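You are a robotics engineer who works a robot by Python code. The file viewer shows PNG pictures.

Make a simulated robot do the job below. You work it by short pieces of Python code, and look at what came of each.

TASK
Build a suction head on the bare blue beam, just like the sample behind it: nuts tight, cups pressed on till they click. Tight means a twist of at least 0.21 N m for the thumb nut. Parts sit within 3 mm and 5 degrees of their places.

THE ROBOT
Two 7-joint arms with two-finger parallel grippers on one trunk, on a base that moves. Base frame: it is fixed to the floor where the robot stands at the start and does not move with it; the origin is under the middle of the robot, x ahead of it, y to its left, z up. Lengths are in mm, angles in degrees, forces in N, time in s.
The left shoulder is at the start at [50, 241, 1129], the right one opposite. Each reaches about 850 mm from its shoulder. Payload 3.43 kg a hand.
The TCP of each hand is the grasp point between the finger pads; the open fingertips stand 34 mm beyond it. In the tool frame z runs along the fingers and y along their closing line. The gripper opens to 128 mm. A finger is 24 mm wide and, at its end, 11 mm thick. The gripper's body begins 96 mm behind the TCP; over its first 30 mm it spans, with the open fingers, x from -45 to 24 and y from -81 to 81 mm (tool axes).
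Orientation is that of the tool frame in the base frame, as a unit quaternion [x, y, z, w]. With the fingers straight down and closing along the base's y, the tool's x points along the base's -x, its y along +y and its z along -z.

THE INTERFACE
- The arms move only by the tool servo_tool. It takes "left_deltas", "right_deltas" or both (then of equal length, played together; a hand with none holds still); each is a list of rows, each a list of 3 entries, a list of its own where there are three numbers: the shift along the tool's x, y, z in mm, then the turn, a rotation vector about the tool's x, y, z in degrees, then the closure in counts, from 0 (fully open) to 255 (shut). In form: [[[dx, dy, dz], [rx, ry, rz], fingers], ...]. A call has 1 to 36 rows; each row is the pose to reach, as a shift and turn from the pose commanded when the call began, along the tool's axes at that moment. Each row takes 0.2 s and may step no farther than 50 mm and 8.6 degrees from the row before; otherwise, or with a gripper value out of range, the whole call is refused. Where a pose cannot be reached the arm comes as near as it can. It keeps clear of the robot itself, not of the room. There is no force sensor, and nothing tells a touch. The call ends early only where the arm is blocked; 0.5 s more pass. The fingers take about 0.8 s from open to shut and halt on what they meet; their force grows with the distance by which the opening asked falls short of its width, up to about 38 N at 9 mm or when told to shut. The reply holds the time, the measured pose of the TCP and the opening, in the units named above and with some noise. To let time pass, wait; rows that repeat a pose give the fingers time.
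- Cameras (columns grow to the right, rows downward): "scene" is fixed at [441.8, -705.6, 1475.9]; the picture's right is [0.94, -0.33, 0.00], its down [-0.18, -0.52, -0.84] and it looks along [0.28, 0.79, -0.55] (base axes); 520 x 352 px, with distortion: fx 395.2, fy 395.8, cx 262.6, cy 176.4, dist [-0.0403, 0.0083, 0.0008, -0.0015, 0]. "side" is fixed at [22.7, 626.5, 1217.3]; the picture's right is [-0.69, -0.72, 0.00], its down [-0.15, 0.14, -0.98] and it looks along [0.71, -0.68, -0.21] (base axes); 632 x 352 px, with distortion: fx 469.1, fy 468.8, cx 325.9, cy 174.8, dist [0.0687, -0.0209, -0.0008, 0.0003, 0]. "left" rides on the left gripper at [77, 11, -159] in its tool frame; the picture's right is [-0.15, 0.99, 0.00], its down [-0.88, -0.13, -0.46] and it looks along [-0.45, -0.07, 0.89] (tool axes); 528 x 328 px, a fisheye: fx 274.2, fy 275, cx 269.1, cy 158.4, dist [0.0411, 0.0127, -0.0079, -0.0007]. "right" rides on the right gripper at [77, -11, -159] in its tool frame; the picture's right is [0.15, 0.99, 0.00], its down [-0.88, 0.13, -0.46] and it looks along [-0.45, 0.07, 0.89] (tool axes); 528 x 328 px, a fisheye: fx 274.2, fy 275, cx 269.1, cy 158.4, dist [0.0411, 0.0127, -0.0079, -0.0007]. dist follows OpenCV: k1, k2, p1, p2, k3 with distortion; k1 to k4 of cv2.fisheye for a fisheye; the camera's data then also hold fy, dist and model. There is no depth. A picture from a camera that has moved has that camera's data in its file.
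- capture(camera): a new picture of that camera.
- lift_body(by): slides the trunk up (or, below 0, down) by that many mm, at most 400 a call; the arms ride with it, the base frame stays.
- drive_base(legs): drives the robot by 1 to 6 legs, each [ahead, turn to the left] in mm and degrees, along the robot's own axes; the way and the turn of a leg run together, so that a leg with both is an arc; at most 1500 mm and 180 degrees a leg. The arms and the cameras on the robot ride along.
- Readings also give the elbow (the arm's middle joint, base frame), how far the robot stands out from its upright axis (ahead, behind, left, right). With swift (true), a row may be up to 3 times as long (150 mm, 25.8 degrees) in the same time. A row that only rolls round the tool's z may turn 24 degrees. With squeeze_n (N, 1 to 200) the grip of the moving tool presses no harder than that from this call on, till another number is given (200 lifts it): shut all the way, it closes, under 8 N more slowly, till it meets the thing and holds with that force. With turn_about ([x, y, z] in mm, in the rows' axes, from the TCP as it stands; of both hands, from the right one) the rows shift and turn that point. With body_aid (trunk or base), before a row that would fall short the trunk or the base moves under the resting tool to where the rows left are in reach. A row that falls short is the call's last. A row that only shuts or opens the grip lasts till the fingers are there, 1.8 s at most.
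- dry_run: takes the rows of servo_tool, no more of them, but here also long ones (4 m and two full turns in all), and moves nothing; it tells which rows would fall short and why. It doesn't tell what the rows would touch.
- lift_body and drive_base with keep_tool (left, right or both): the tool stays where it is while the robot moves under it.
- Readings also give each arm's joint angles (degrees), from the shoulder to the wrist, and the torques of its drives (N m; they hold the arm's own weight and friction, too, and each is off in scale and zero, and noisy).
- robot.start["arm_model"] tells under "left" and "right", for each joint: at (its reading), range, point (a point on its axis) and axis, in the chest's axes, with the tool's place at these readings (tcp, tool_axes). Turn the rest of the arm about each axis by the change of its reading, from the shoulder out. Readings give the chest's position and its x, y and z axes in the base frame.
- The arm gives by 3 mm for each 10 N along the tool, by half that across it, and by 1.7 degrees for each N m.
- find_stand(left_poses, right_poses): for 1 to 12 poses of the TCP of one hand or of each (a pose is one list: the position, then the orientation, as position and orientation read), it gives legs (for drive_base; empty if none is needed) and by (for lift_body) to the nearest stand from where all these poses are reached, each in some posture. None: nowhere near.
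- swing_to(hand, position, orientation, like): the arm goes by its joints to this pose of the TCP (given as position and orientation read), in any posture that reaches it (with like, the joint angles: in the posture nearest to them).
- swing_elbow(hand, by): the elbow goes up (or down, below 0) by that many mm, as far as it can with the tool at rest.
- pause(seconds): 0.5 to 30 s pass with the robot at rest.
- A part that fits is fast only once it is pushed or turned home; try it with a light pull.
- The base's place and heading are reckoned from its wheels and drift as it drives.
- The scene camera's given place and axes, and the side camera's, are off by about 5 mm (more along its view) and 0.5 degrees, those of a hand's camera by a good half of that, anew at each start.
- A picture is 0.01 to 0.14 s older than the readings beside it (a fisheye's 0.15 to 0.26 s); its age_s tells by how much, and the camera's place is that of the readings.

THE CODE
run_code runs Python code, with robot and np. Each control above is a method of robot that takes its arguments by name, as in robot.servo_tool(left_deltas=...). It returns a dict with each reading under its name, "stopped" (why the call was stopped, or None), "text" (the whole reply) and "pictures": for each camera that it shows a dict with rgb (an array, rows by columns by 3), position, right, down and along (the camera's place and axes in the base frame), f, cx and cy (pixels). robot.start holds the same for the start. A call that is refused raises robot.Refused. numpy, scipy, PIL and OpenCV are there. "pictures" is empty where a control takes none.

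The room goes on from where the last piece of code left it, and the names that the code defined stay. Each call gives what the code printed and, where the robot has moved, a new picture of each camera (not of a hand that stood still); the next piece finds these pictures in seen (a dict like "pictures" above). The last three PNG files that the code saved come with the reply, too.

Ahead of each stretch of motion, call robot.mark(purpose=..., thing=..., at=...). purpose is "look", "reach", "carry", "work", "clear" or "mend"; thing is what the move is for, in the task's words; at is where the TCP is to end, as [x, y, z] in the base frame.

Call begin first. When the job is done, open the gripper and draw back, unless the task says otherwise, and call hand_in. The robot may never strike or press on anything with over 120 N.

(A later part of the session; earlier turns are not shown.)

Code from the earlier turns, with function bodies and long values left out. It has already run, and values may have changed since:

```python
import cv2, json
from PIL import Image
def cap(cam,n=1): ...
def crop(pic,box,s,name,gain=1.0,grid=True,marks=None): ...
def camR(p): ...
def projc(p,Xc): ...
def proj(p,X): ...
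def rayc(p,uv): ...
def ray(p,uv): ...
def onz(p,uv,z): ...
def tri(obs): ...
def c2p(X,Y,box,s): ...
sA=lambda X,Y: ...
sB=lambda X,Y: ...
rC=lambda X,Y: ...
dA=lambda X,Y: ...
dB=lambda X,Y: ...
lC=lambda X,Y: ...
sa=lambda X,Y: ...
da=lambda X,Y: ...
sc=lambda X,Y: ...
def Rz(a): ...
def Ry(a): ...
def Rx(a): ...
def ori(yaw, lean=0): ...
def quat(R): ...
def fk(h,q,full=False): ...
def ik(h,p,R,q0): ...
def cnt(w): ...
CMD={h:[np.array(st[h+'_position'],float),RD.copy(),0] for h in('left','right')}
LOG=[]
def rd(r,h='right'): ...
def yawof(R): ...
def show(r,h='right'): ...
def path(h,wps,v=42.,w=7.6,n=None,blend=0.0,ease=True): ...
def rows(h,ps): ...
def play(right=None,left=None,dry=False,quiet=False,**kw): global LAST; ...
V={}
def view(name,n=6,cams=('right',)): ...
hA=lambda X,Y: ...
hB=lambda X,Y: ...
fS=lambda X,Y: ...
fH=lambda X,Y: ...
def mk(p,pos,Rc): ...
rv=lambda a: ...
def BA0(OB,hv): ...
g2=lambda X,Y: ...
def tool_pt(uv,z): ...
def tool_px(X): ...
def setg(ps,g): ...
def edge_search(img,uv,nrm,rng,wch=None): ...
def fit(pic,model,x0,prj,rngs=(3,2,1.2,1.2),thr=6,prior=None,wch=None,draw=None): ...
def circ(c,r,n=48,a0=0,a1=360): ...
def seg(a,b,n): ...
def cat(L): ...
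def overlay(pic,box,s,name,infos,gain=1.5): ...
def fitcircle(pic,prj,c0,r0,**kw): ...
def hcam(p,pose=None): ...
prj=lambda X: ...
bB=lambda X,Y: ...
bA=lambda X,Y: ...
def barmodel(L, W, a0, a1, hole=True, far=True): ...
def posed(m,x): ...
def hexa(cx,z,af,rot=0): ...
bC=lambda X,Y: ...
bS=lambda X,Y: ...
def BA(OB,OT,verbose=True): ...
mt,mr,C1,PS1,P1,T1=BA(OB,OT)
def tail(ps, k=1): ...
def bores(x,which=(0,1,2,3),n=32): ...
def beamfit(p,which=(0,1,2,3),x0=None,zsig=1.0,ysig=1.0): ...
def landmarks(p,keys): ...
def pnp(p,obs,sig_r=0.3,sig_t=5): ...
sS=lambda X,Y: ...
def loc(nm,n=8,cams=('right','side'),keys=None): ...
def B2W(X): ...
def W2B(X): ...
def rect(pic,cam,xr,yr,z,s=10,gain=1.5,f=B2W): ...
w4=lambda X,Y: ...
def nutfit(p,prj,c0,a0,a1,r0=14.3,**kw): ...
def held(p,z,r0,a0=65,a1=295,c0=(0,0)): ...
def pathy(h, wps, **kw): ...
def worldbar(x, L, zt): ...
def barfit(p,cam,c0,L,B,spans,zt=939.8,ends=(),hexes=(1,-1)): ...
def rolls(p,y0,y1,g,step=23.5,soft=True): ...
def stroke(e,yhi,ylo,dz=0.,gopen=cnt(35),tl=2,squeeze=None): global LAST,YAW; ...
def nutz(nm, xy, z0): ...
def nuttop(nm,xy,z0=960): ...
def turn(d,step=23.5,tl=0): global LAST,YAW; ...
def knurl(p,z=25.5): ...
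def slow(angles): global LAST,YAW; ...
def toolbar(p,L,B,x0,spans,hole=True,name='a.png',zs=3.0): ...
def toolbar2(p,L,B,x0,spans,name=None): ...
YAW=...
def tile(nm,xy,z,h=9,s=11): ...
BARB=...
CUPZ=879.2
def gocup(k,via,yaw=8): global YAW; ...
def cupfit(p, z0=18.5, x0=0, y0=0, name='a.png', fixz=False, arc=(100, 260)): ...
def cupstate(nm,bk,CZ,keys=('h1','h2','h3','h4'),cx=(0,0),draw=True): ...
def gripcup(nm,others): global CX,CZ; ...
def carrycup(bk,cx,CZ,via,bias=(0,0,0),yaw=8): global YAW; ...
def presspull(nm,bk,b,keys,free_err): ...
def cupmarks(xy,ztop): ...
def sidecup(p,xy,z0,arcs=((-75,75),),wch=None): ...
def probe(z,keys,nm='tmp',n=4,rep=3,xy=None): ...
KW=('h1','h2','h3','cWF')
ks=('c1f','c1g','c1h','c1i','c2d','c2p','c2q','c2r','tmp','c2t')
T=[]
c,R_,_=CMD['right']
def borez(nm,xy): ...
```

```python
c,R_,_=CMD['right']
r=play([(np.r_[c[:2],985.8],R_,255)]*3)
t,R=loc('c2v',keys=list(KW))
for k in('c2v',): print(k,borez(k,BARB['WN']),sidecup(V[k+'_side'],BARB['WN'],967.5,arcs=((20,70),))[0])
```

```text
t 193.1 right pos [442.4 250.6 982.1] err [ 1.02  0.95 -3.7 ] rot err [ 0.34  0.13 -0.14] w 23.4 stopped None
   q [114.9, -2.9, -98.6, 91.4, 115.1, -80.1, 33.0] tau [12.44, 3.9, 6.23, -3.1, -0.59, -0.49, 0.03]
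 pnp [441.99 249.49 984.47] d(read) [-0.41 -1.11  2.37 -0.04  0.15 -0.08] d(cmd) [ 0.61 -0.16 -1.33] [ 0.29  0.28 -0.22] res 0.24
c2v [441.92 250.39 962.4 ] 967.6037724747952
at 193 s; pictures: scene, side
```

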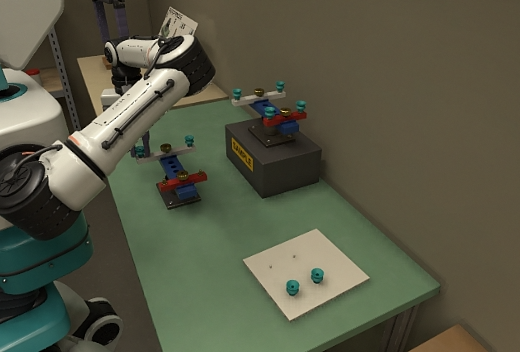

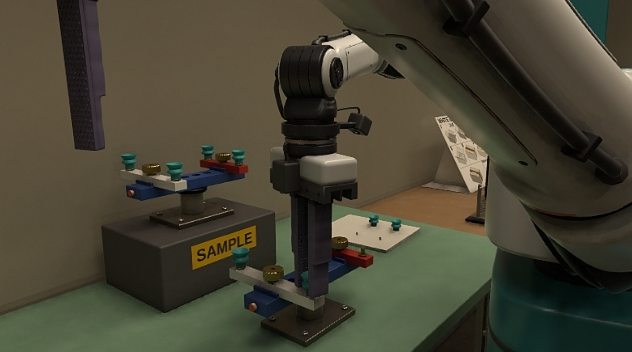

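```python
def gocup(k,via,yaw=8,zb=1.4):
    global YAW
    c=CMD['right'][0]; g=cnt(40); xy=np.r_[P1[k][:2],0]
    ps=[(c,ori(YAW),g)]+setg(pathy('right',[(np.r_[c[:2],1030],YAW+np.clip(yaw-YAW,-5,5),g)]+[(v,YAW+0.55*(yaw-YAW),g) for v in via]+[(xy+[0,0,948],yaw,g),(xy+[0,0,CUPZ+18.5+zb],yaw,g)],v=40,blend=0.6),g)
    print(len(ps),np.array([p[0] for p in ps[:5]+ps[-4:]])); a=robot.dry_run(right_deltas=rows('right',ps))['text']
    if 'every row' not in a: print(a); return
    robot.mark(purpose='reach',thing='cup',at=ps[-1][0].round(1).tolist())
    r=play(tail(ps,1)); YAW=yaw
    return r
# pegs as landmarks
p=V['c2b']; cam=hcam(p,p['pose']); c,r_,inf=fitcircle(p,lambda X:proj(cam,X),np.r_[P1['cuph1'][:2],860],2.0,rngs=(3,2,1)); print('peg',c-P1['cuph1'],r_,inf['mad'])
r=gocup('cuph4',[[570,30,1020]])
ok=gripcup('c3',['cuph2']); print(ok)
p=V['c3b']; crop(p,(200,10,460,200),4,'b.png',1.3)
```

```text
peg [  0.36  -0.07 -14.16] 1.4829235266403724 0.06579234924517652
20 [[ 441.38  249.65  985.8 ]
 [ 441.38  249.65  995.17]
 [ 443.28  246.41 1019.36]
 [ 457.51  222.11 1028.75]
 [ 477.05  188.73 1027.23]
 [ 721.44 -196.76  954.37]
 [ 734.96 -217.01  934.89]
 [ 736.15 -218.78  908.47]
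 [ 736.15 -218.78  899.1 ]]
t 198.0 right pos [ 735.9 -219.   895. ] err [-0.25 -0.22 -4.1 ] rot err [0.11 0.01 0.02] w 40.3 stopped None
   q [113.7, 73.2, -119.8, 94.7, 96.3, -82.4, 33.9] tau [8.78, -4.16, 6.64, -0.78, -0.04, -0.2, -0.03]
before closing [-1.67  0.03 24.2 ] 3.097671152103363 0.07627808924879563
t 199.3 right pos [ 735.4 -218.1  896.2] err [-0.75  0.68 -2.9 ] rot err [0.11 0.01 0.02] w 23.8 stopped None
   q [113.7, 73.2, -119.7, 94.7, 96.3, -82.5, 33.9] tau [9.2, -3.46, 6.63, -0.48, -0.16, -0.24, 0.06]
cup in tool [-0.91  0.03 16.24] mad 0.081 66 bore only [-2.07  0.22 24.1 ] 3.2
CZ None read-based 17.799999999999955
True
at 199 s; pictures: scene, right, side, a.png, b.png
```

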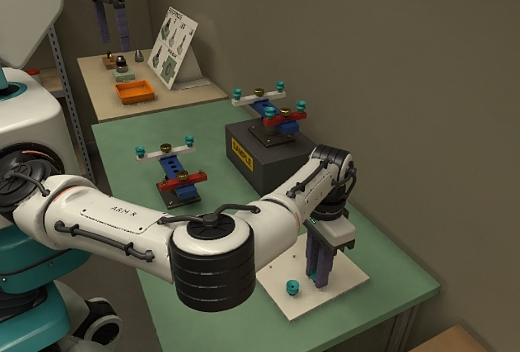

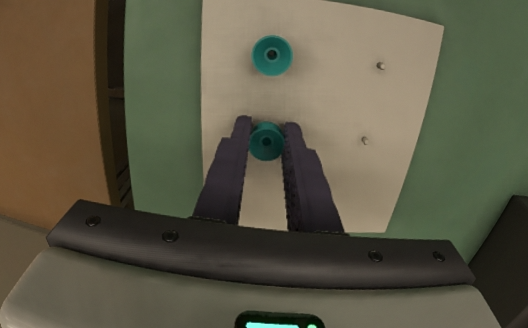

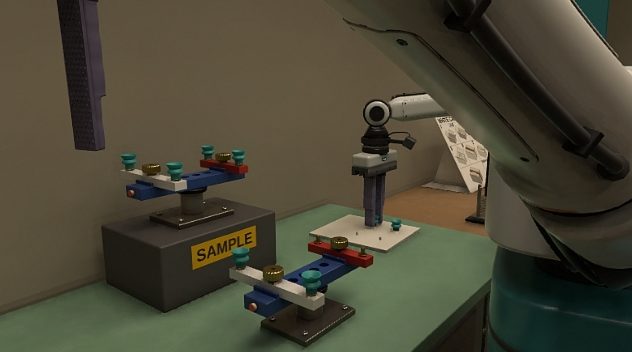

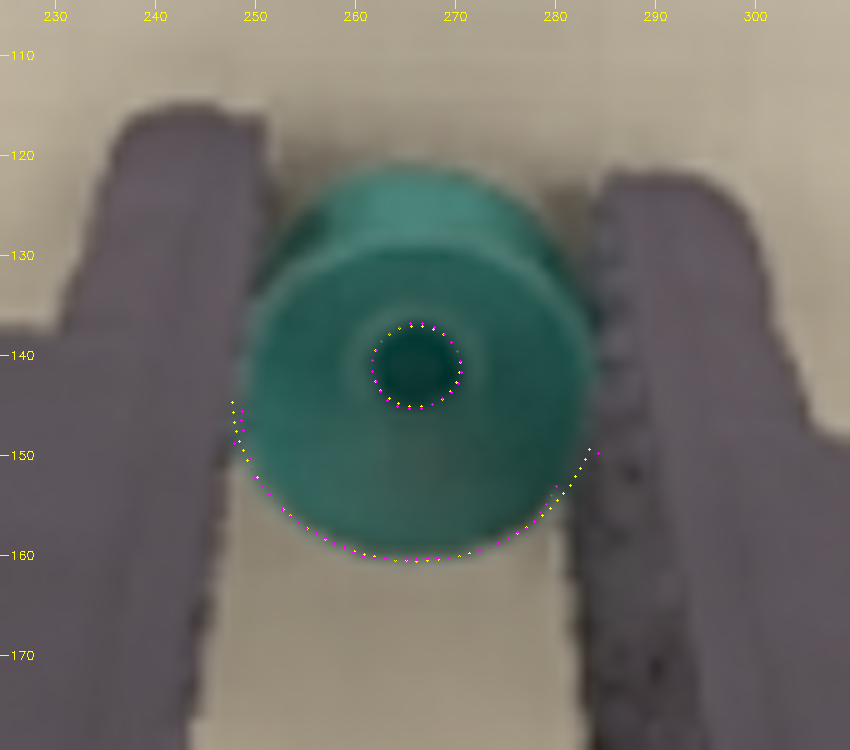

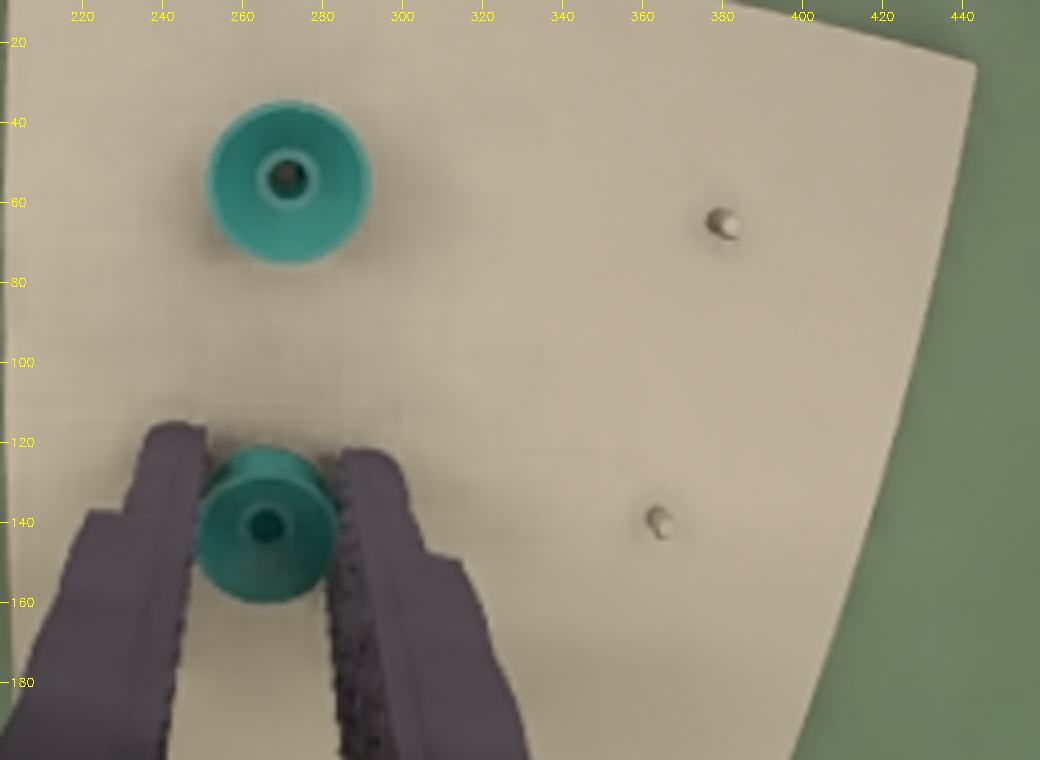

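```python
p=V['c3b']; k=lambda X,Y:c2p(X,Y,(200,10),4)
P1['peg1']=np.r_[P1['cuph1'][:2]+[.3,0],860.5]; P1['peg3']=np.r_[P1['cuph3'][:2],860.5]
cam=hcam(p,p['tcp']); c,r_,inf=fitcircle(p,lambda X:proj(cam,X),np.r_[P1['cuph2'][:2],CUPZ],12.63,rngs=(3,2,1)); print('cup2 rim',r_,'=> z shift',(cam['position'][2]-CUPZ)*(12.63/r_-1))
P1['rim2']=np.r_[P1['cuph2'][:2],CUPZ]
ob={'rim2':tuple(proj(cam,c)[0]),'matNL':k(976,64),'peg1':k(731,226),'peg3':k(665,529)}
t,R=pnp(p,ob,sig_r=0.1); CZ=t[2]-CUPZ; print(CZ)
CZ=float(np.mean([CZ,CZ,16.7])); x,c_=cupfit(p,CZ,name=None); CX=c_[:2].copy(); print(CZ,CX)
r=carrycup('RF',CX,CZ,[[620,20,1012]],bias=(-0.8,0.2,0.3),yaw=8)
b=cupstate('c3c','RF',CZ,keys=('h1','h2','h3','h4','nR'),cx=CX)
```

```text
cup2 rim 12.599007577890786 => z shift 0.42331046237515685
 pnp [ 734.84 -218.21  896.41] d(read) [-0.56 -0.11  0.21  0.02  0.04  0.04] d(cmd) [-1.31  0.57 -2.69] [0.14 0.05 0.06] res 0.93
17.209107713031017
cup in tool [-0.89  0.02 16.2 ] mad 0.08 66 bore only [-1.26  0.11 22.24] 3.17
17.03940514202068 [-1.26  0.11]
18
t 203.0 right pos [571.7 117.6 995.3] err [-1.41  1.28 -4.04] rot err [0.11 0.01 0.02] w 23.8 stopped None
   q [120.8, 25.1, -108.8, 102.6, 116.3, -80.0, 85.2] tau [11.64, 0.53, 6.12, -2.51, -0.13, -0.1, 0.01]
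 pnp [572.24 117.15 997.17] d(read) [ 0.54 -0.45  1.87 -0.01  0.16  0.03] d(cmd) [-0.88  0.83 -2.17] [0.1  0.17 0.05] res 0.15
cup in tool [-1.21  0.   16.82] mad 0.077 71 bore only [-1.3   0.02 22.24] 3.1
c3c cup bottom [573.4  117.43 955.63] off barb [-0.15  0.63]
at 203 s; pictures: scene, right, side, a.png, b.png
```

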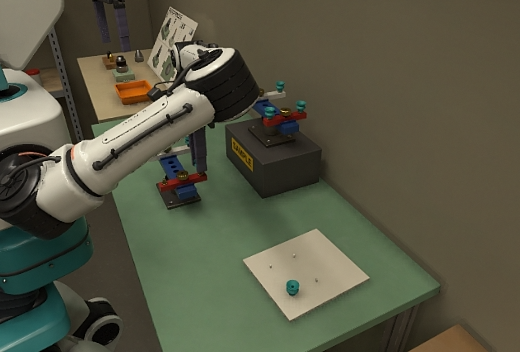

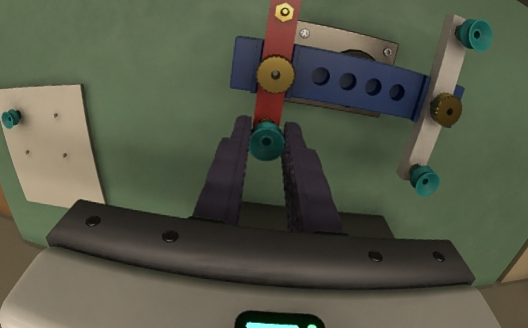

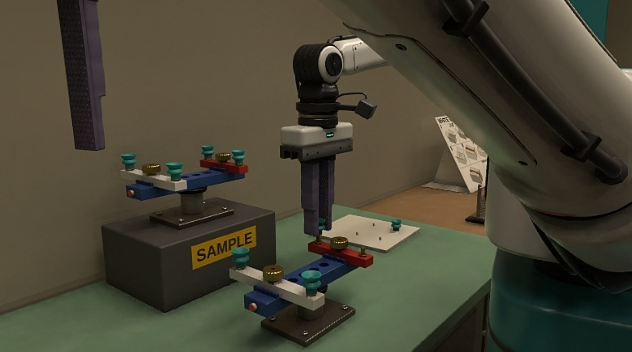

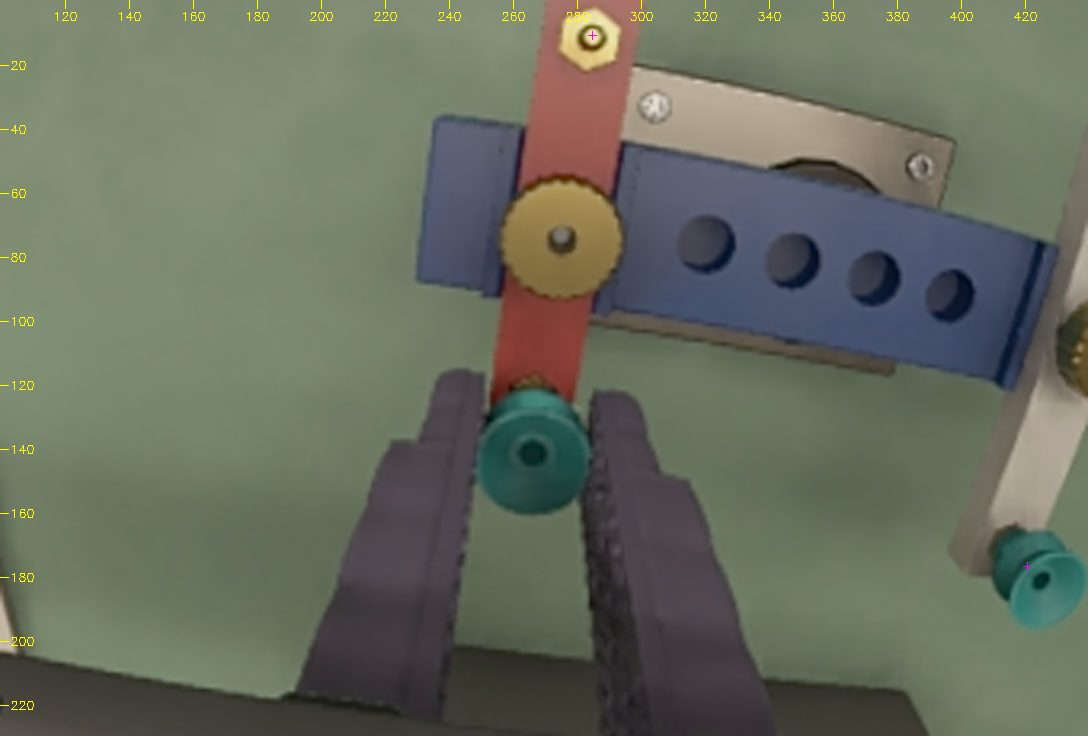

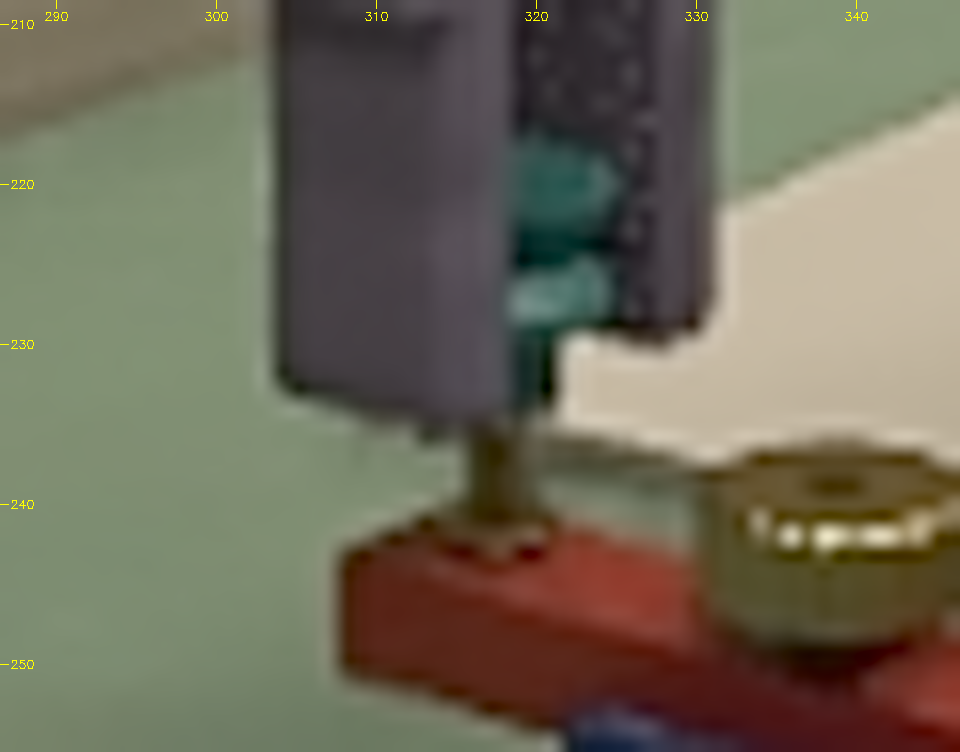

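```python
def start_on(nm,bk,b,keys):
    c,R_,_=CMD['right']; e=c+np.r_[-(b-BARB[bk])[:2]*0.95,0]; dz=b[2]-949.0
    ps=path('right',[(e+[0,0,-min(1.5,b[2]-954.3)],R_,255),(e+[0,0,-dz],R_,255)],v=2.4,blend=0.3)
    r=play(tail(ps,1)); return cupstate(nm,bk,CZ,keys=keys,cx=CX,draw=False)
def presspull(nm,bk,b,keys,free_err):
    robot.mark(purpose='work',thing='cup',at=(CMD['right'][0]-[0,0,b[2]-942.5]).round(1).tolist())
    c,R_,_=CMD['right']; off=np.clip(-(b-BARB[bk])[:2],-0.5,0.5)*0.7
    e=np.r_[c[:2]+off,942.5+CZ+24.5-free_err-7.5]
    r=play(tail(path('right',[(e,R_,255)],v=3.5),1))
    b1=cupstate(nm+'p',bk,CZ,keys=keys,cx=CX,draw=False)
    if b1[2]>943.4: print('not home'); return False
    r=play(tail(path('right',[(np.r_[e[:2],V[nm+'p']['pose'][0][2]-free_err+1.8],R_,255)],v=5),2))
    b2=cupstate(nm+'q',bk,CZ,keys=keys,cx=CX); print('lifted by',b2[2]-b1[2])
    return abs(b2[2]-b1[2])<0.4
KR=('h1','h2','h3','h4')
b=start_on('c3d','RF',b,KR); fe=V['c3d']['pose'][0][2]-CMD['right'][0][2]; print('free err',fe)
if b[2]<950.3 and np.abs((b-BARB['RF'])[:2]).max()<0.8:
    ok=presspull('c3','RF',b,KR,min(fe,-1.5)); print(ok)
```

```text
t 204.3 right pos [573.1 114.3 994.3] err [-0.16 -1.42  1.59] rot err [ 0.24 -0.21 -0.09] w 23.8 stopped None
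   q [120.5, 25.5, -108.9, 103.0, 115.8, -79.7, 85.3] tau [8.68, -0.81, 4.16, -1.73, -0.08, 0.04, -0.01]
 pnp [572.49 115.41 995.15] d(read) [-0.61  1.11  0.85  0.04  0.01  0.09] d(cmd) [-0.77 -0.31  2.44] [ 0.28 -0.2   0.  ] res 0.14
cup in tool [-1.19 -0.01 16.78] mad 0.093 71 bore only [-1.3   0.02 22.24] 3.1
c3d cup bottom [573.92 115.81 953.61] off barb [ 0.37 -0.99]
free err 2.438221169163853
at 204 s; pictures: scene, side
```

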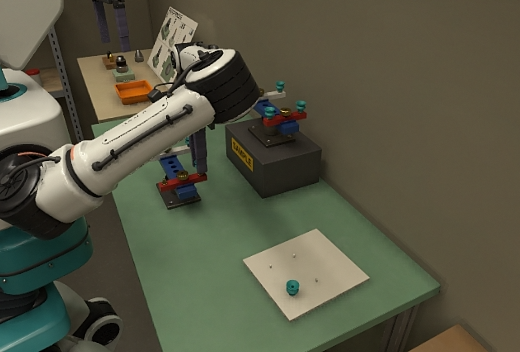

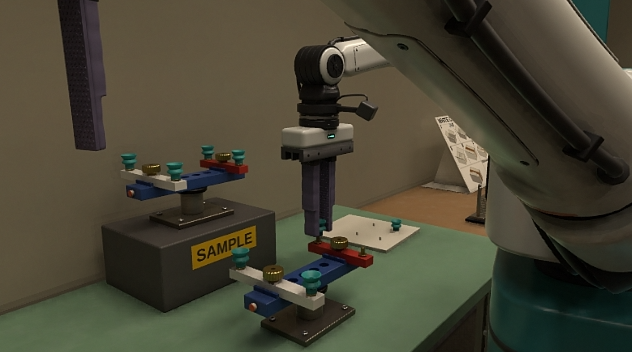

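```python
c,R_,_=CMD['right']
robot.mark(purpose='mend',thing='cup',at=(c+[-0.3,0.7,4.9]).round(1).tolist())
ps=path('right',[(c+[0,0,3.5],R_,255),(c+[-0.3,0.7,4.9],R_,255)],v=3,blend=0.3)
r=play(tail(ps,2))
b=cupstate('c3e','RF',CZ,keys=KR,cx=CX)
print('act-cmd',V['c3e']['pose'][0]-CMD['right'][0], 'read-cmd',V['c3e']['tcp'][0]-CMD['right'][0])
for k in ['c3c','c3d']:
    print(k,V[k]['pose'][0]-V[k]['cmd'][0],V[k]['tcp'][0]-V[k]['cmd'][0])
```

```text
t 205.6 right pos [572.4 116.  994.4] err [-0.56 -0.42 -3.21] rot err [ 0.33  0.14 -0.09] w 23.8 stopped None
   q [120.5, 25.3, -108.7, 102.8, 116.0, -80.0, 85.2] tau [11.88, -0.06, 5.98, -2.3, -0.14, -0.02, 0.01]
 pnp [572.6  115.97 995.59] d(read) [ 0.2  -0.03  1.19 -0.02 -0.    0.16] d(cmd) [-0.35 -0.45 -2.02] [0.31 0.14 0.07] res 0.06
cup in tool [-1.13 -0.02 16.63] mad 0.075 70 bore only [-1.3   0.03 22.24] 3.11
c3e cup bottom [573.79 116.41 954.05] off barb [ 0.24 -0.39]
act-cmd [-0.35 -0.45 -2.02] read-cmd [-0.56 -0.42 -3.21]
c3c [-0.88  0.83 -2.17] [-1.41  1.28 -4.04]
c3d [-0.77 -0.31  2.44] [-0.16 -1.42  1.59]
at 206 s; pictures: scene, side, a.png, b.png
```

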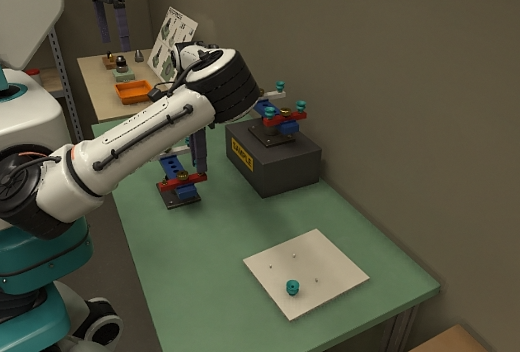

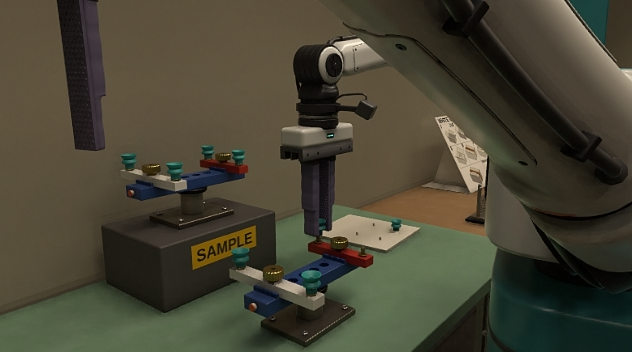

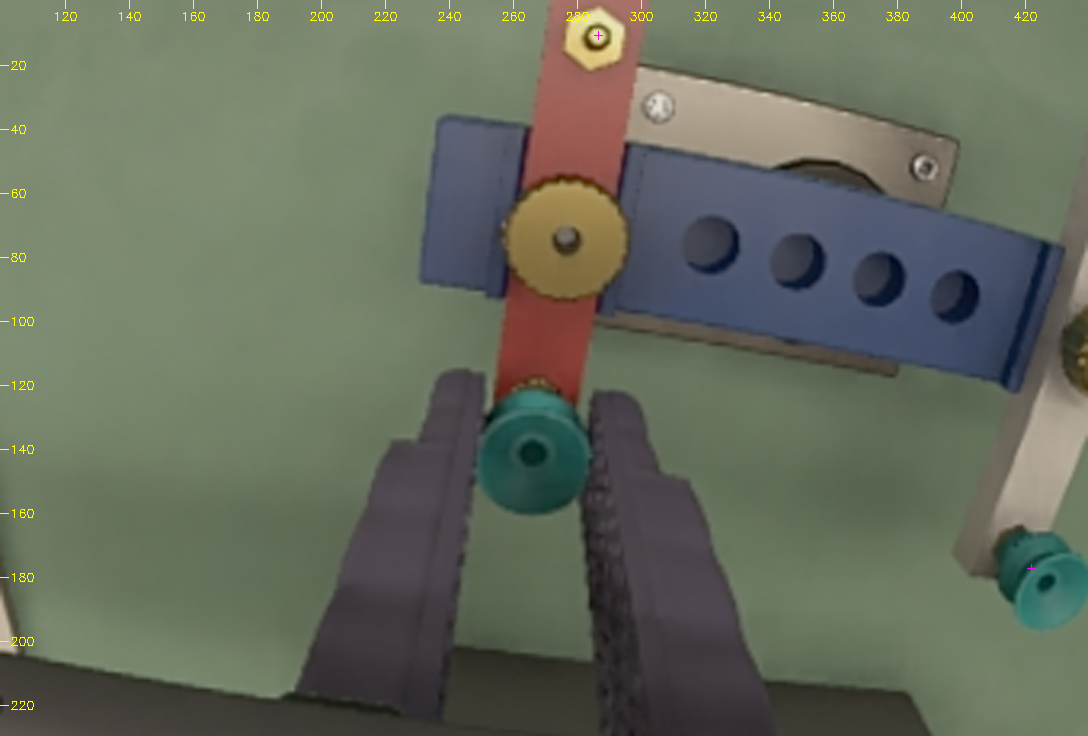

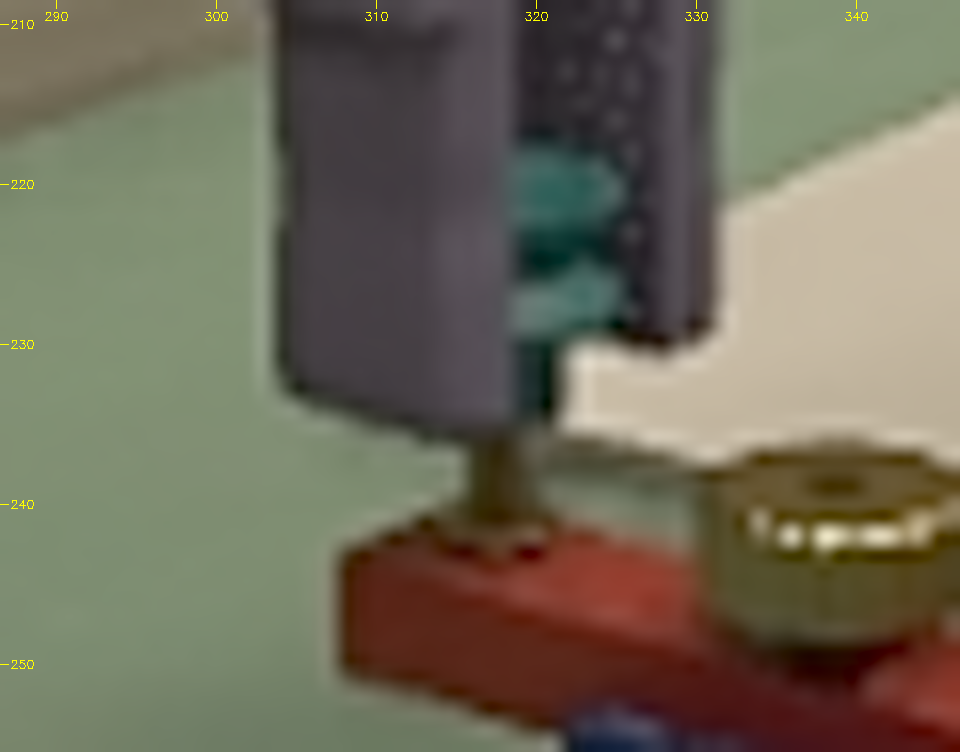

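```python
c,R_,_=CMD['right']
robot.mark(purpose='carry',thing='cup',at=(c+[-0.2,0.4,-5]).round(1).tolist())
ps=path('right',[(c+[-0.2,0.4,-0.1],R_,255),(c+[-0.2,0.4,-5.0],R_,255)],v=2.0,blend=0.2)
print([p[0]-c for p in ps])
r=play(tail(ps,1))
b=cupstate('c3f','RF',CZ,keys=KR,cx=CX,draw=False)
print('act-cmd',V['c3f']['pose'][0]-CMD['right'][0], 'read-cmd',V['c3f']['tcp'][0]-CMD['right'][0])
```

```text
[array([-0.15,  0.29, -0.18]), array([-0.2 ,  0.4 , -1.39]), array([-0.2 ,  0.4 , -3.25]), array([-0.2 ,  0.4 , -4.56]), array([-0.2,  0.4, -5. ])]
t 206.9 right pos [573.  115.6 991.6] err [ 0.24 -1.22 -1.01] rot err [ 0.34  0.02 -0.09] w 23.8 stopped None
   q [120.1, 25.2, -108.9, 103.0, 115.6, -79.6, 85.4] tau [11.27, -0.12, 5.65, -2.52, -0.14, -0.19, 0.01]
 pnp [572.62 116.56 992.61] d(read) [-0.38  0.96  1.01 -0.03 -0.    0.23] d(cmd) [-0.14 -0.26 -0.  ] [0.31 0.02 0.14] res 0.04
cup in tool [-1.18 -0.02 16.75] mad 0.089 70 bore only [-1.3  -0.01 22.24] 3.1
c3f cup bottom [573.89 116.96 951.07] off barb [0.34 0.16]
act-cmd [-0.14 -0.26 -0.  ] read-cmd [ 0.24 -1.22 -1.01]
at 207 s; pictures: scene, right, side
```

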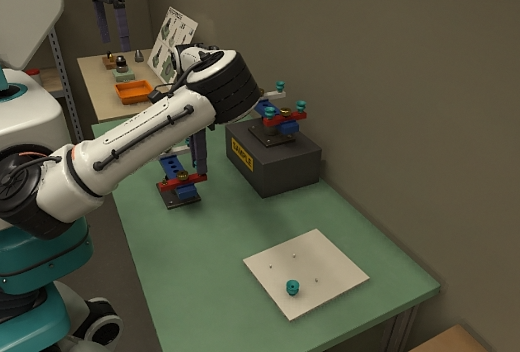

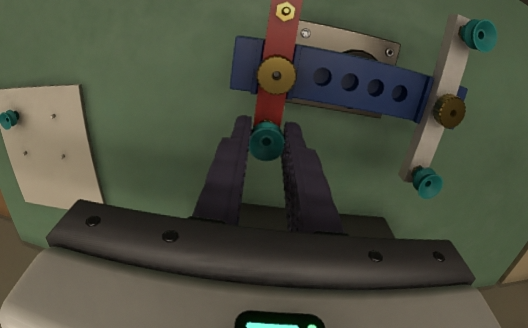

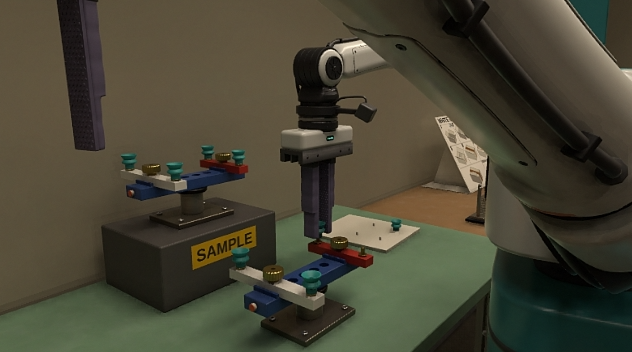

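```python
for l,cm in LOG[-22:]:
    print(round(l['time'],1) if 'time' in l else [k for k in l][:3], cm[0].round(1), (np.array(l['right_position'])-cm[0]).round(1) if 'right_position' in l else '', [v for k,v in l.items() if k.startswith('right') and 'torq' in k])
for k in V:
    if k[:2] in('c1','c2','c3') and 'pose' in V[k]: print(k,V[k]['pose'][0].round(2),(V[k]['pose'][0]-V[k]['cmd'][0]).round(2))
```

```text
['stopped', 'text', 'time_s'] [ 719.2 -140.6  899.7] [-0.3 -0.8 -0.4] [[10.15, -2.86, 6.67, -0.7, -0.19, -0.02, 0.05]]
['stopped', 'text', 'time_s'] [ 719.2 -140.6  899.7] [-0.3 -1.  -0.5] [[10.31, -3.27, 6.63, -0.84, -0.12, -0.07, 0.02]]
['stopped', 'text', 'time_s'] [ 442.1  249.6 1002.5] [ 0.3  0.4 -1.1] [[11.4, 3.19, 6.14, -2.53, -0.11, -0.13, -0.03]]
['stopped', 'text', 'time_s'] [441.6 249.3 993. ] [ 0.3  0.9 -1.6] [[11.44, 3.42, 6.16, -2.45, -0.09, -0.12, 0.0]]
['stopped', 'text', 'time_s'] [441.4 249.6 978.2] [0.2 1.2 7.9] [[5.04, 0.06, 0.8, 0.44, 0.11, 0.22, 0.01]]
['stopped', 'text', 'time_s'] [441.4 249.6 989.2] [ 0.2  1.3 -3.1] [[12.43, 4.07, 7.47, -3.14, -0.25, -0.28, 0.0]]
['stopped', 'text', 'time_s'] [441.4 249.6 990.9] [-0.8  1.6 -1.2] [[11.59, 3.17, 5.93, -2.83, -0.43, -0.37, 0.01]]
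['stopped', 'text', 'time_s'] [441.4 249.6 989. ] [-0.3  1.  -0.8] [[10.94, 2.96, 5.8, -2.35, -0.28, -0.12, 0.0]]
['stopped', 'text', 'time_s'] [441.4 249.6 987.7] [-0.3  0.7  0.4] [[10.61, 2.58, 5.36, -2.02, -0.13, -0.13, 0.0]]
['stopped', 'text', 'time_s'] [441.4 249.6 986.4] [0.2 1.2 0.4] [[10.54, 3.52, 4.71, -1.97, -0.43, -0.45, 0.05]]
['stopped', 'text', 'time_s'] [441.4 249.6 985.1] [0.2 1.2 1.7] [[10.05, 2.63, 3.89, -1.59, -0.12, -0.77, 0.01]]
['stopped', 'text', 'time_s'] [441.4 249.6 982.5] [0.1 1.2 4.3] [[9.02, 2.35, 3.02, -1.01, -0.17, -0.64, 0.01]]
['stopped', 'text', 'time_s'] [441.4 249.6 978. ] [0.1 1.1 8.7] [[5.98, 0.92, 0.11, 0.26, -0.28, -0.32, 0.01]]
['stopped', 'text', 'time_s'] [441.4 249.6 973. ] [0.9 0.9 9.3] [[4.26, 0.32, -0.72, -0.05, -0.62, 0.13, -0.08]]
['stopped', 'text', 'time_s'] [441.4 249.6 984. ] [ 0.9  1.  -1.9] [[11.15, 3.02, 6.07, -2.62, -0.2, -0.17, -0.01]]
['stopped', 'text', 'time_s'] [441.4 249.6 985.8] [ 1.   1.  -3.7] [[12.44, 3.9, 6.23, -3.1, -0.59, -0.49, 0.03]]
['stopped', 'text', 'time_s'] [ 736.1 -218.8  899.1] [-0.2 -0.2 -4.1] [[8.78, -4.16, 6.64, -0.78, -0.04, -0.2, -0.03]]
['stopped', 'text', 'time_s'] [ 736.1 -218.8  899.1] [-0.7  0.7 -2.9] [[9.2, -3.46, 6.63, -0.48, -0.16, -0.24, 0.06]]
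['stopped', 'text', 'time_s'] [573.1 116.3 999.3] [-1.4  1.3 -4. ] [[11.64, 0.53, 6.12, -2.51, -0.13, -0.1, 0.01]]
['stopped', 'text', 'time_s'] [573.3 115.7 992.7] [-0.2 -1.4  1.6] [[8.68, -0.81, 4.16, -1.73, -0.08, 0.04, -0.01]]
['stopped', 'text', 'time_s'] [573.  116.4 997.6] [-0.6 -0.4 -3.2] [[11.88, -0.06, 5.98, -2.3, -0.14, -0.02, 0.01]]
['stopped', 'text', 'time_s'] [572.8 116.8 992.6] [ 0.2 -1.2 -1. ] [[11.27, -0.12, 5.65, -2.52, -0.14, -0.19, 0.01]]
c1b [ 659.48 -153.22  898.16] [-1.1   0.29 -1.54]
c1c [ 571.26  267.02 1000.16] [-3.3  -1.38 -0.2 ]
c1d [574.53 268.44 996.39] [-2.04 -0.95  2.03]
c1e [573.73 268.45 995.47] [-1.69 -0.39  2.61]
c1f [573.96 268.01 989.42] [-1.26 -0.54  2.55]
c1g [573.4  267.91 985.85] [-1.42 -0.63  5.98]
c1h [573.33 268.06 985.62] [-1.49 -0.48  9.15]
c1i [573.38 268.29 985.6 ] [-1.43 -0.26 -3.  ]
c2b [ 718.6  -141.09  899.27] [-0.55 -0.46 -0.43]
c2c [ 442.32  249.64 1003.04] [0.25 0.04 0.57]
c2d [442.06 248.95 993.5 ] [ 0.49 -0.35  0.53]
c2p [441.88 249.44 987.48] [ 0.5  -0.21  9.31]
c2q [442.02 249.47 987.61] [ 0.64 -0.17 -1.56]
c2r [442.33 249.29 989.19] [ 0.95 -0.35 -1.68]
c2s [442.03 249.33 985.25] [ 0.65 -0.32 12.25]
c2u [442.   249.52 984.47] [ 0.62 -0.12  0.47]
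c2v [441.99 249.49 984.47] [ 0.61 -0.16 -1.33]
c3b [ 734.84 -218.21  896.41] [-1.31  0.57 -2.69]
c3c [572.24 117.15 997.17] [-0.88  0.83 -2.17]
c3d [572.49 115.41 995.15] [-0.77 -0.31  2.44]
c3e [572.6  115.97 995.59] [-0.35 -0.45 -2.02]
c3f [572.62 116.56 992.61] [-0.14 -0.26 -0.  ]
at 207 s; pictures: none, as the robot has not moved
```

```python
ok=presspull('c3','RF',b,KR,-0.8); print(ok)
for k in['c3p','c3q']:
    if k in V: print(k,V[k]['pose'][0].round(2),(V[k]['pose'][0]-V[k]['cmd'][0]).round(2))
```

```text
t 208.6 right pos [571.6 115.5 983.5] err [-0.92 -1.21  6.16] rot err [ 0.47 -0.2   0.02] w 23.4 stopped None
   q [119.3, 25.3, -109.2, 103.5, 114.4, -78.6, 85.9] tau [5.81, -1.43, 1.91, -0.53, 0.11, 0.23, -0.02]
 pnp [572.31 116.69 984.49] d(read) [ 0.71  1.19  0.99 -0.11 -0.01  0.01] d(cmd) [-0.21 -0.02  7.15] [ 0.36 -0.21  0.03] res 0.13
cup in tool [-1.26  0.   16.89] mad 0.069 71 bore only [-1.32  0.03 22.24] 3.08
c3p cup bottom [573.76 117.17 942.96] off barb [0.21 0.37]
t 209.9 right pos [571.7 115.6 983.5] err [-0.82 -1.11 -3.59] rot err [ 0.35 -0.09  0.02] w 23.4 stopped None
   q [119.2, 25.3, -109.0, 103.5, 114.5, -78.9, 86.0] tau [13.7, 0.42, 7.58, -3.06, -0.06, -0.13, -0.03]
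 pnp [572.35 116.83 984.38] d(read) [ 0.65  1.23  0.88 -0.12 -0.02  0.01] d(cmd) [-0.17  0.12 -2.72] [ 0.23 -0.11  0.03] res 0.09
cup in tool [-1.28  0.02 16.92] mad 0.088 71 bore only [-1.34  0.07 22.24] 3.08
c3q cup bottom [573.74 117.26 942.84] off barb [0.19 0.46]
lifted by -0.12066098370678446
True
c3p [572.31 116.69 984.49] [-0.21 -0.02  7.15]
c3q [572.35 116.83 984.38] [-0.17  0.12 -2.72]
at 210 s; pictures: scene, right, side, a.png, b.png
```

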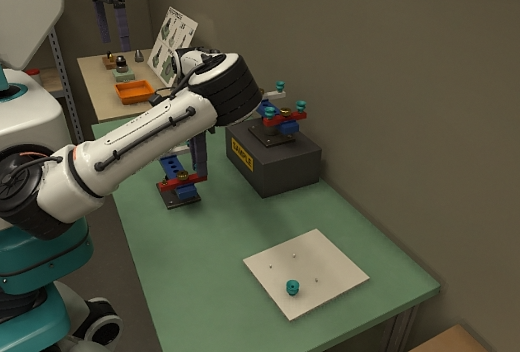

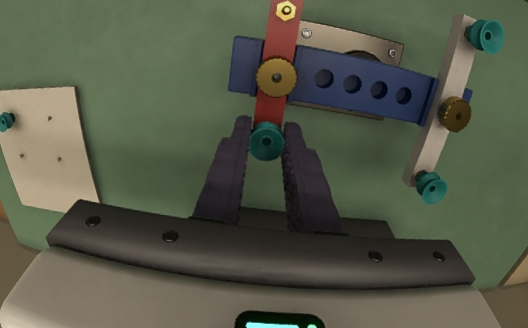

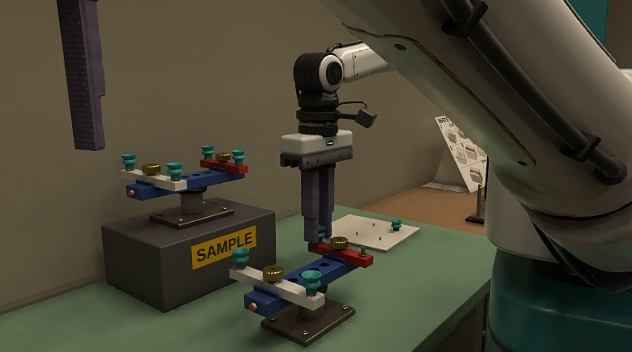

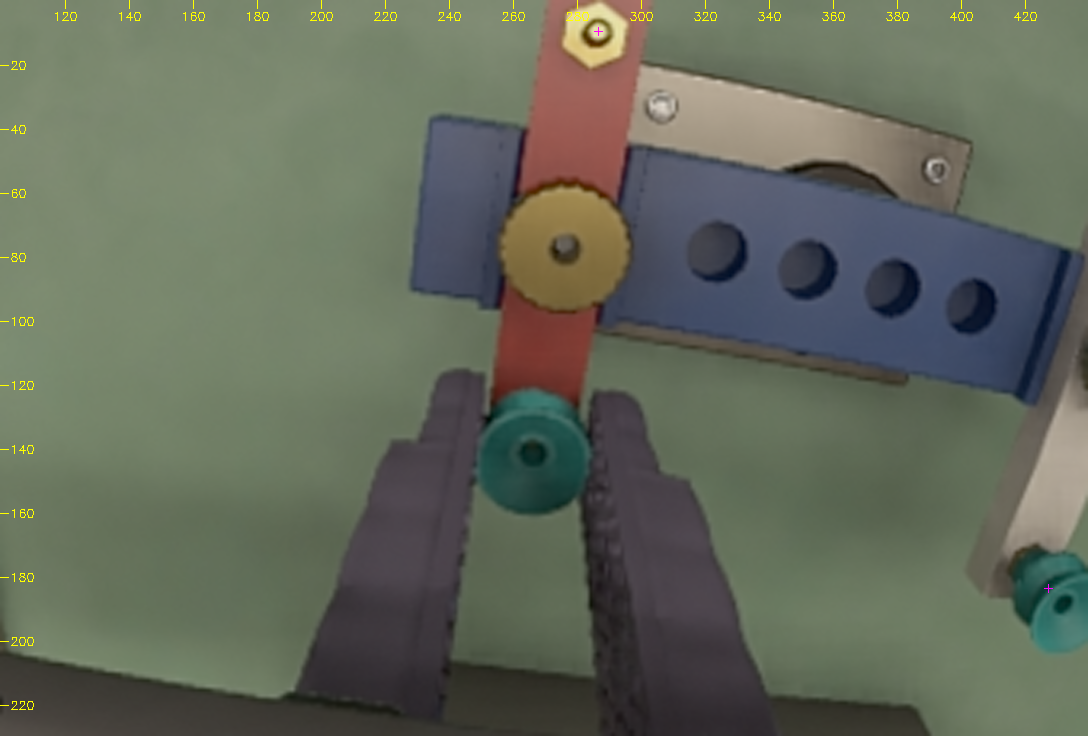

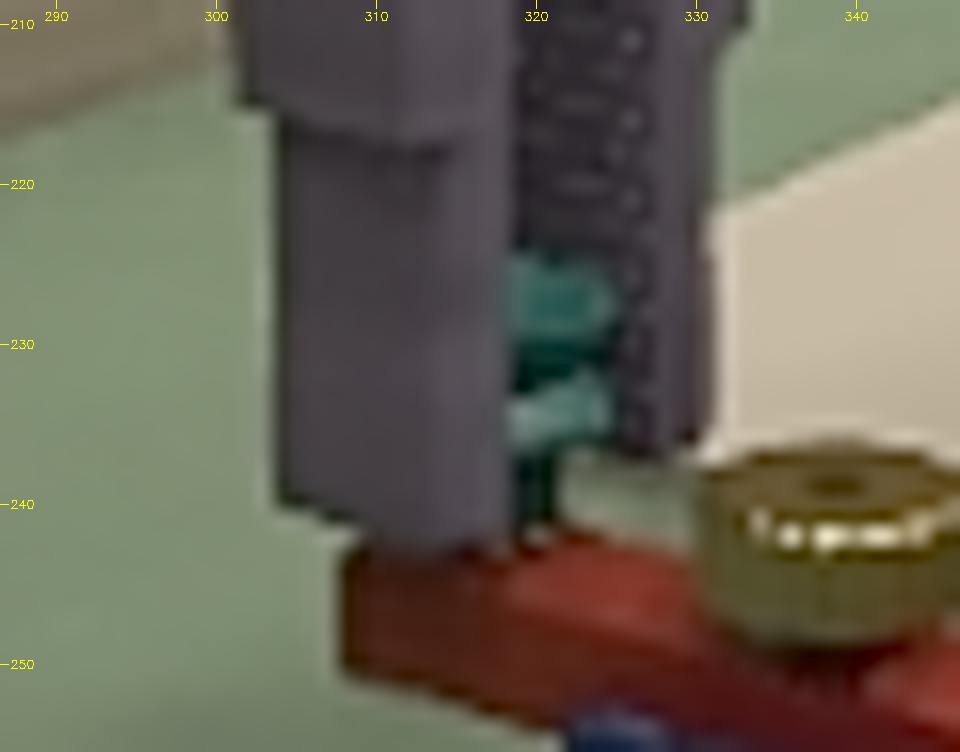

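```python
print(P1['cuph2'], [k for k in P1])
r=gocup('cuph2',[[620,20,1020]])
```

```text
[ 677.76 -231.52  874.01] ['studL_top', 'studL_bot', 'studR_top', 'studR_bot', 'h1', 'h2', 'h3', 'h4', 'redhole', 'matNL', 'matNR', 'matFL', 'nut1', 'nut2', 'redbarbL', 'redbarbR', 'whitebarbR', 'screwNR', 'screwNL', 'beamNR', 'beamNL', 'cupWN', 'cupWF', 'cupRN', 'cupRF', 'nutW', 'nutR', 'Wcorner', 'Wcorner2', 'Rcorner', 'Rcorner2', 'boxNR', 'boxNL', 'whitebarbL', 'cuph1', 'cuph2', 'cuph3', 'cuph4', 'redc1', 'redc2', 'cWF', 'nW', 'nR', 'peg1', 'peg3', 'rim2']
15 [[ 572.52  116.71  987.09]
 [ 572.52  116.71  996.67]
 [ 574.54  112.58 1020.34]
 [ 587.66   85.87 1026.81]
 [ 604.84   50.89 1023.19]
 [ 671.61 -204.75  955.66]
 [ 677.23 -229.21  935.59]
 [ 677.76 -231.52  908.67]
 [ 677.76 -231.52  899.1 ]]
t 213.8 right pos [ 675.1 -231.4  896.8] err [-2.66  0.12 -2.3 ] rot err [ 0.24 -0.1   0.02] w 40.2 stopped None
   q [117.0, 84.3, -119.3, 109.5, 91.8, -86.7, 39.1] tau [6.34, -5.08, 6.55, -0.28, -0.09, -0.03, 0.06]
at 214 s; pictures: scene, right, side
```

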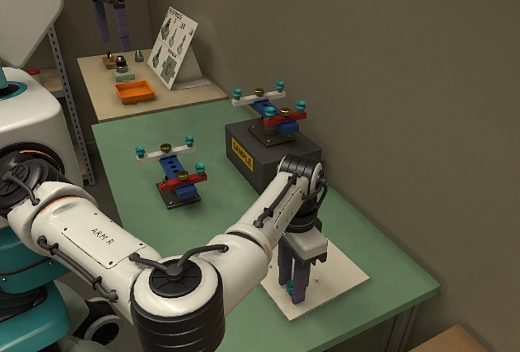

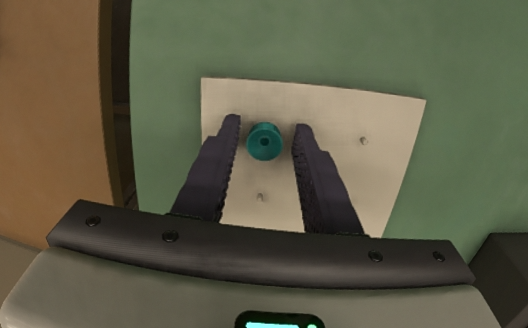

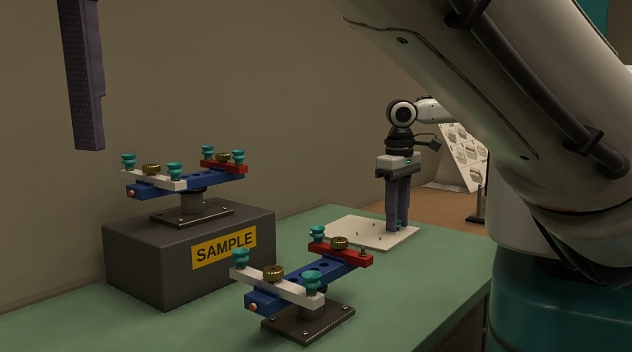

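```python
ok=gripcup('c4',[]); print(ok,CX)
p=V['c4b']
x,c_=cupfit(p,17.6)
for k in ['c1b','c2b','c3b']:
    if k in V:
        q=V[k]; x_,cc=cupfit(q,18,name=None); print(k,q['tcp'][0],q['pose'][0], 'CZ true',q['pose'][0][2]-CUPZ)
```

```text
before closing [ 0.67 -0.04 24.2 ] 7.172678229984976e-10 0.08350552644554197
False [-1.26  0.11]
Traceback (most recent call last):
  File "code101", line 2, in <module>
    p=V['c4b']
      ~^^^^^^^
KeyError: 'c4b'
at 214 s; pictures: a.png
```

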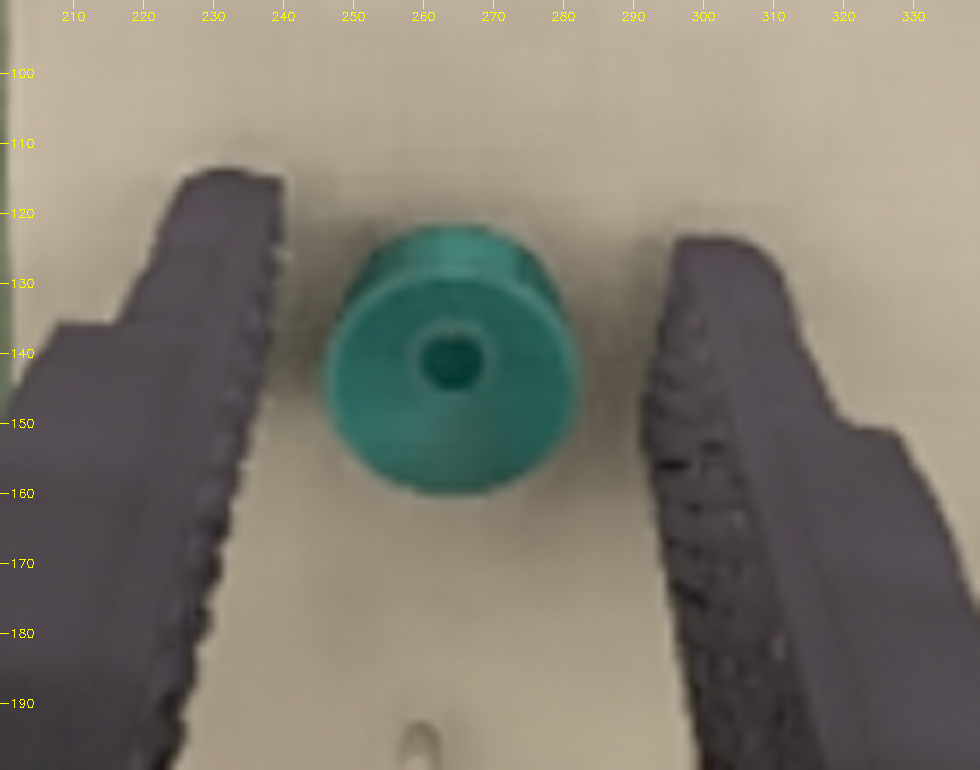

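```python
p=V['c4a']
x,c_=cupfit(p,17.3,-1.4,-1.4,name=None)
if np.abs(c_[:2]).max()<3:
    c,R_,_=CMD['right']
    r=play([(c,R_,255)])
    p=view('c4b',8,('right','side'))
    x,c_=cupfit(p,17.3,c_[0],-0.3)
    for k in ['c1b','c2b','c3b']:
        q=V[k]; x_,cc=cupfit(q,q['pose'][0][2]-CUPZ,name=None); print(k,q['tcp'][0],q['pose'][0], 'CZ true',q['pose'][0][2]-CUPZ)
```

```text
cup in tool [-2.35 -1.25 18.82] mad 0.067 72 bore only [-1.67 -1.31 22.5 ] 3.12
t 215.0 right pos [ 675.2 -231.3  896.8] err [-2.56  0.22 -2.3 ] rot err [ 0.24 -0.1   0.02] w 23.4 stopped None
   q [117.0, 84.3, -119.3, 109.6, 91.7, -86.7, 39.1] tau [6.75, -4.44, 6.72, -0.24, -0.13, -0.04, -0.01]
cup in tool [-2.43 -0.   17.63] mad 0.07 67 bore only [-2.27 -0.03 22.5 ] 3.13
cup in tool [-1.16  0.05 18.56] mad 0.094 67 bore only [-1.31  0.12 24.16] 3.11
c1b [ 659.8 -153.6  897.2] [ 659.48 -153.22  898.16] CZ true 18.964682632888298
cup in tool [-0.78  0.04 20.  ] mad 0.122 68 bore only [-0.8   0.09 25.27] 3.06
c2b [ 718.9 -141.6  899.2] [ 718.6  -141.09  899.27] CZ true 20.068624743564214
cup in tool [-0.89  0.02 16.21] mad 0.08 66 bore only [-1.34  0.12 22.41] 3.17
c3b [ 735.4 -218.1  896.2] [ 734.84 -218.21  896.41] CZ true 17.209107713031017
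at 215 s; pictures: scene, right, side, a.png
```

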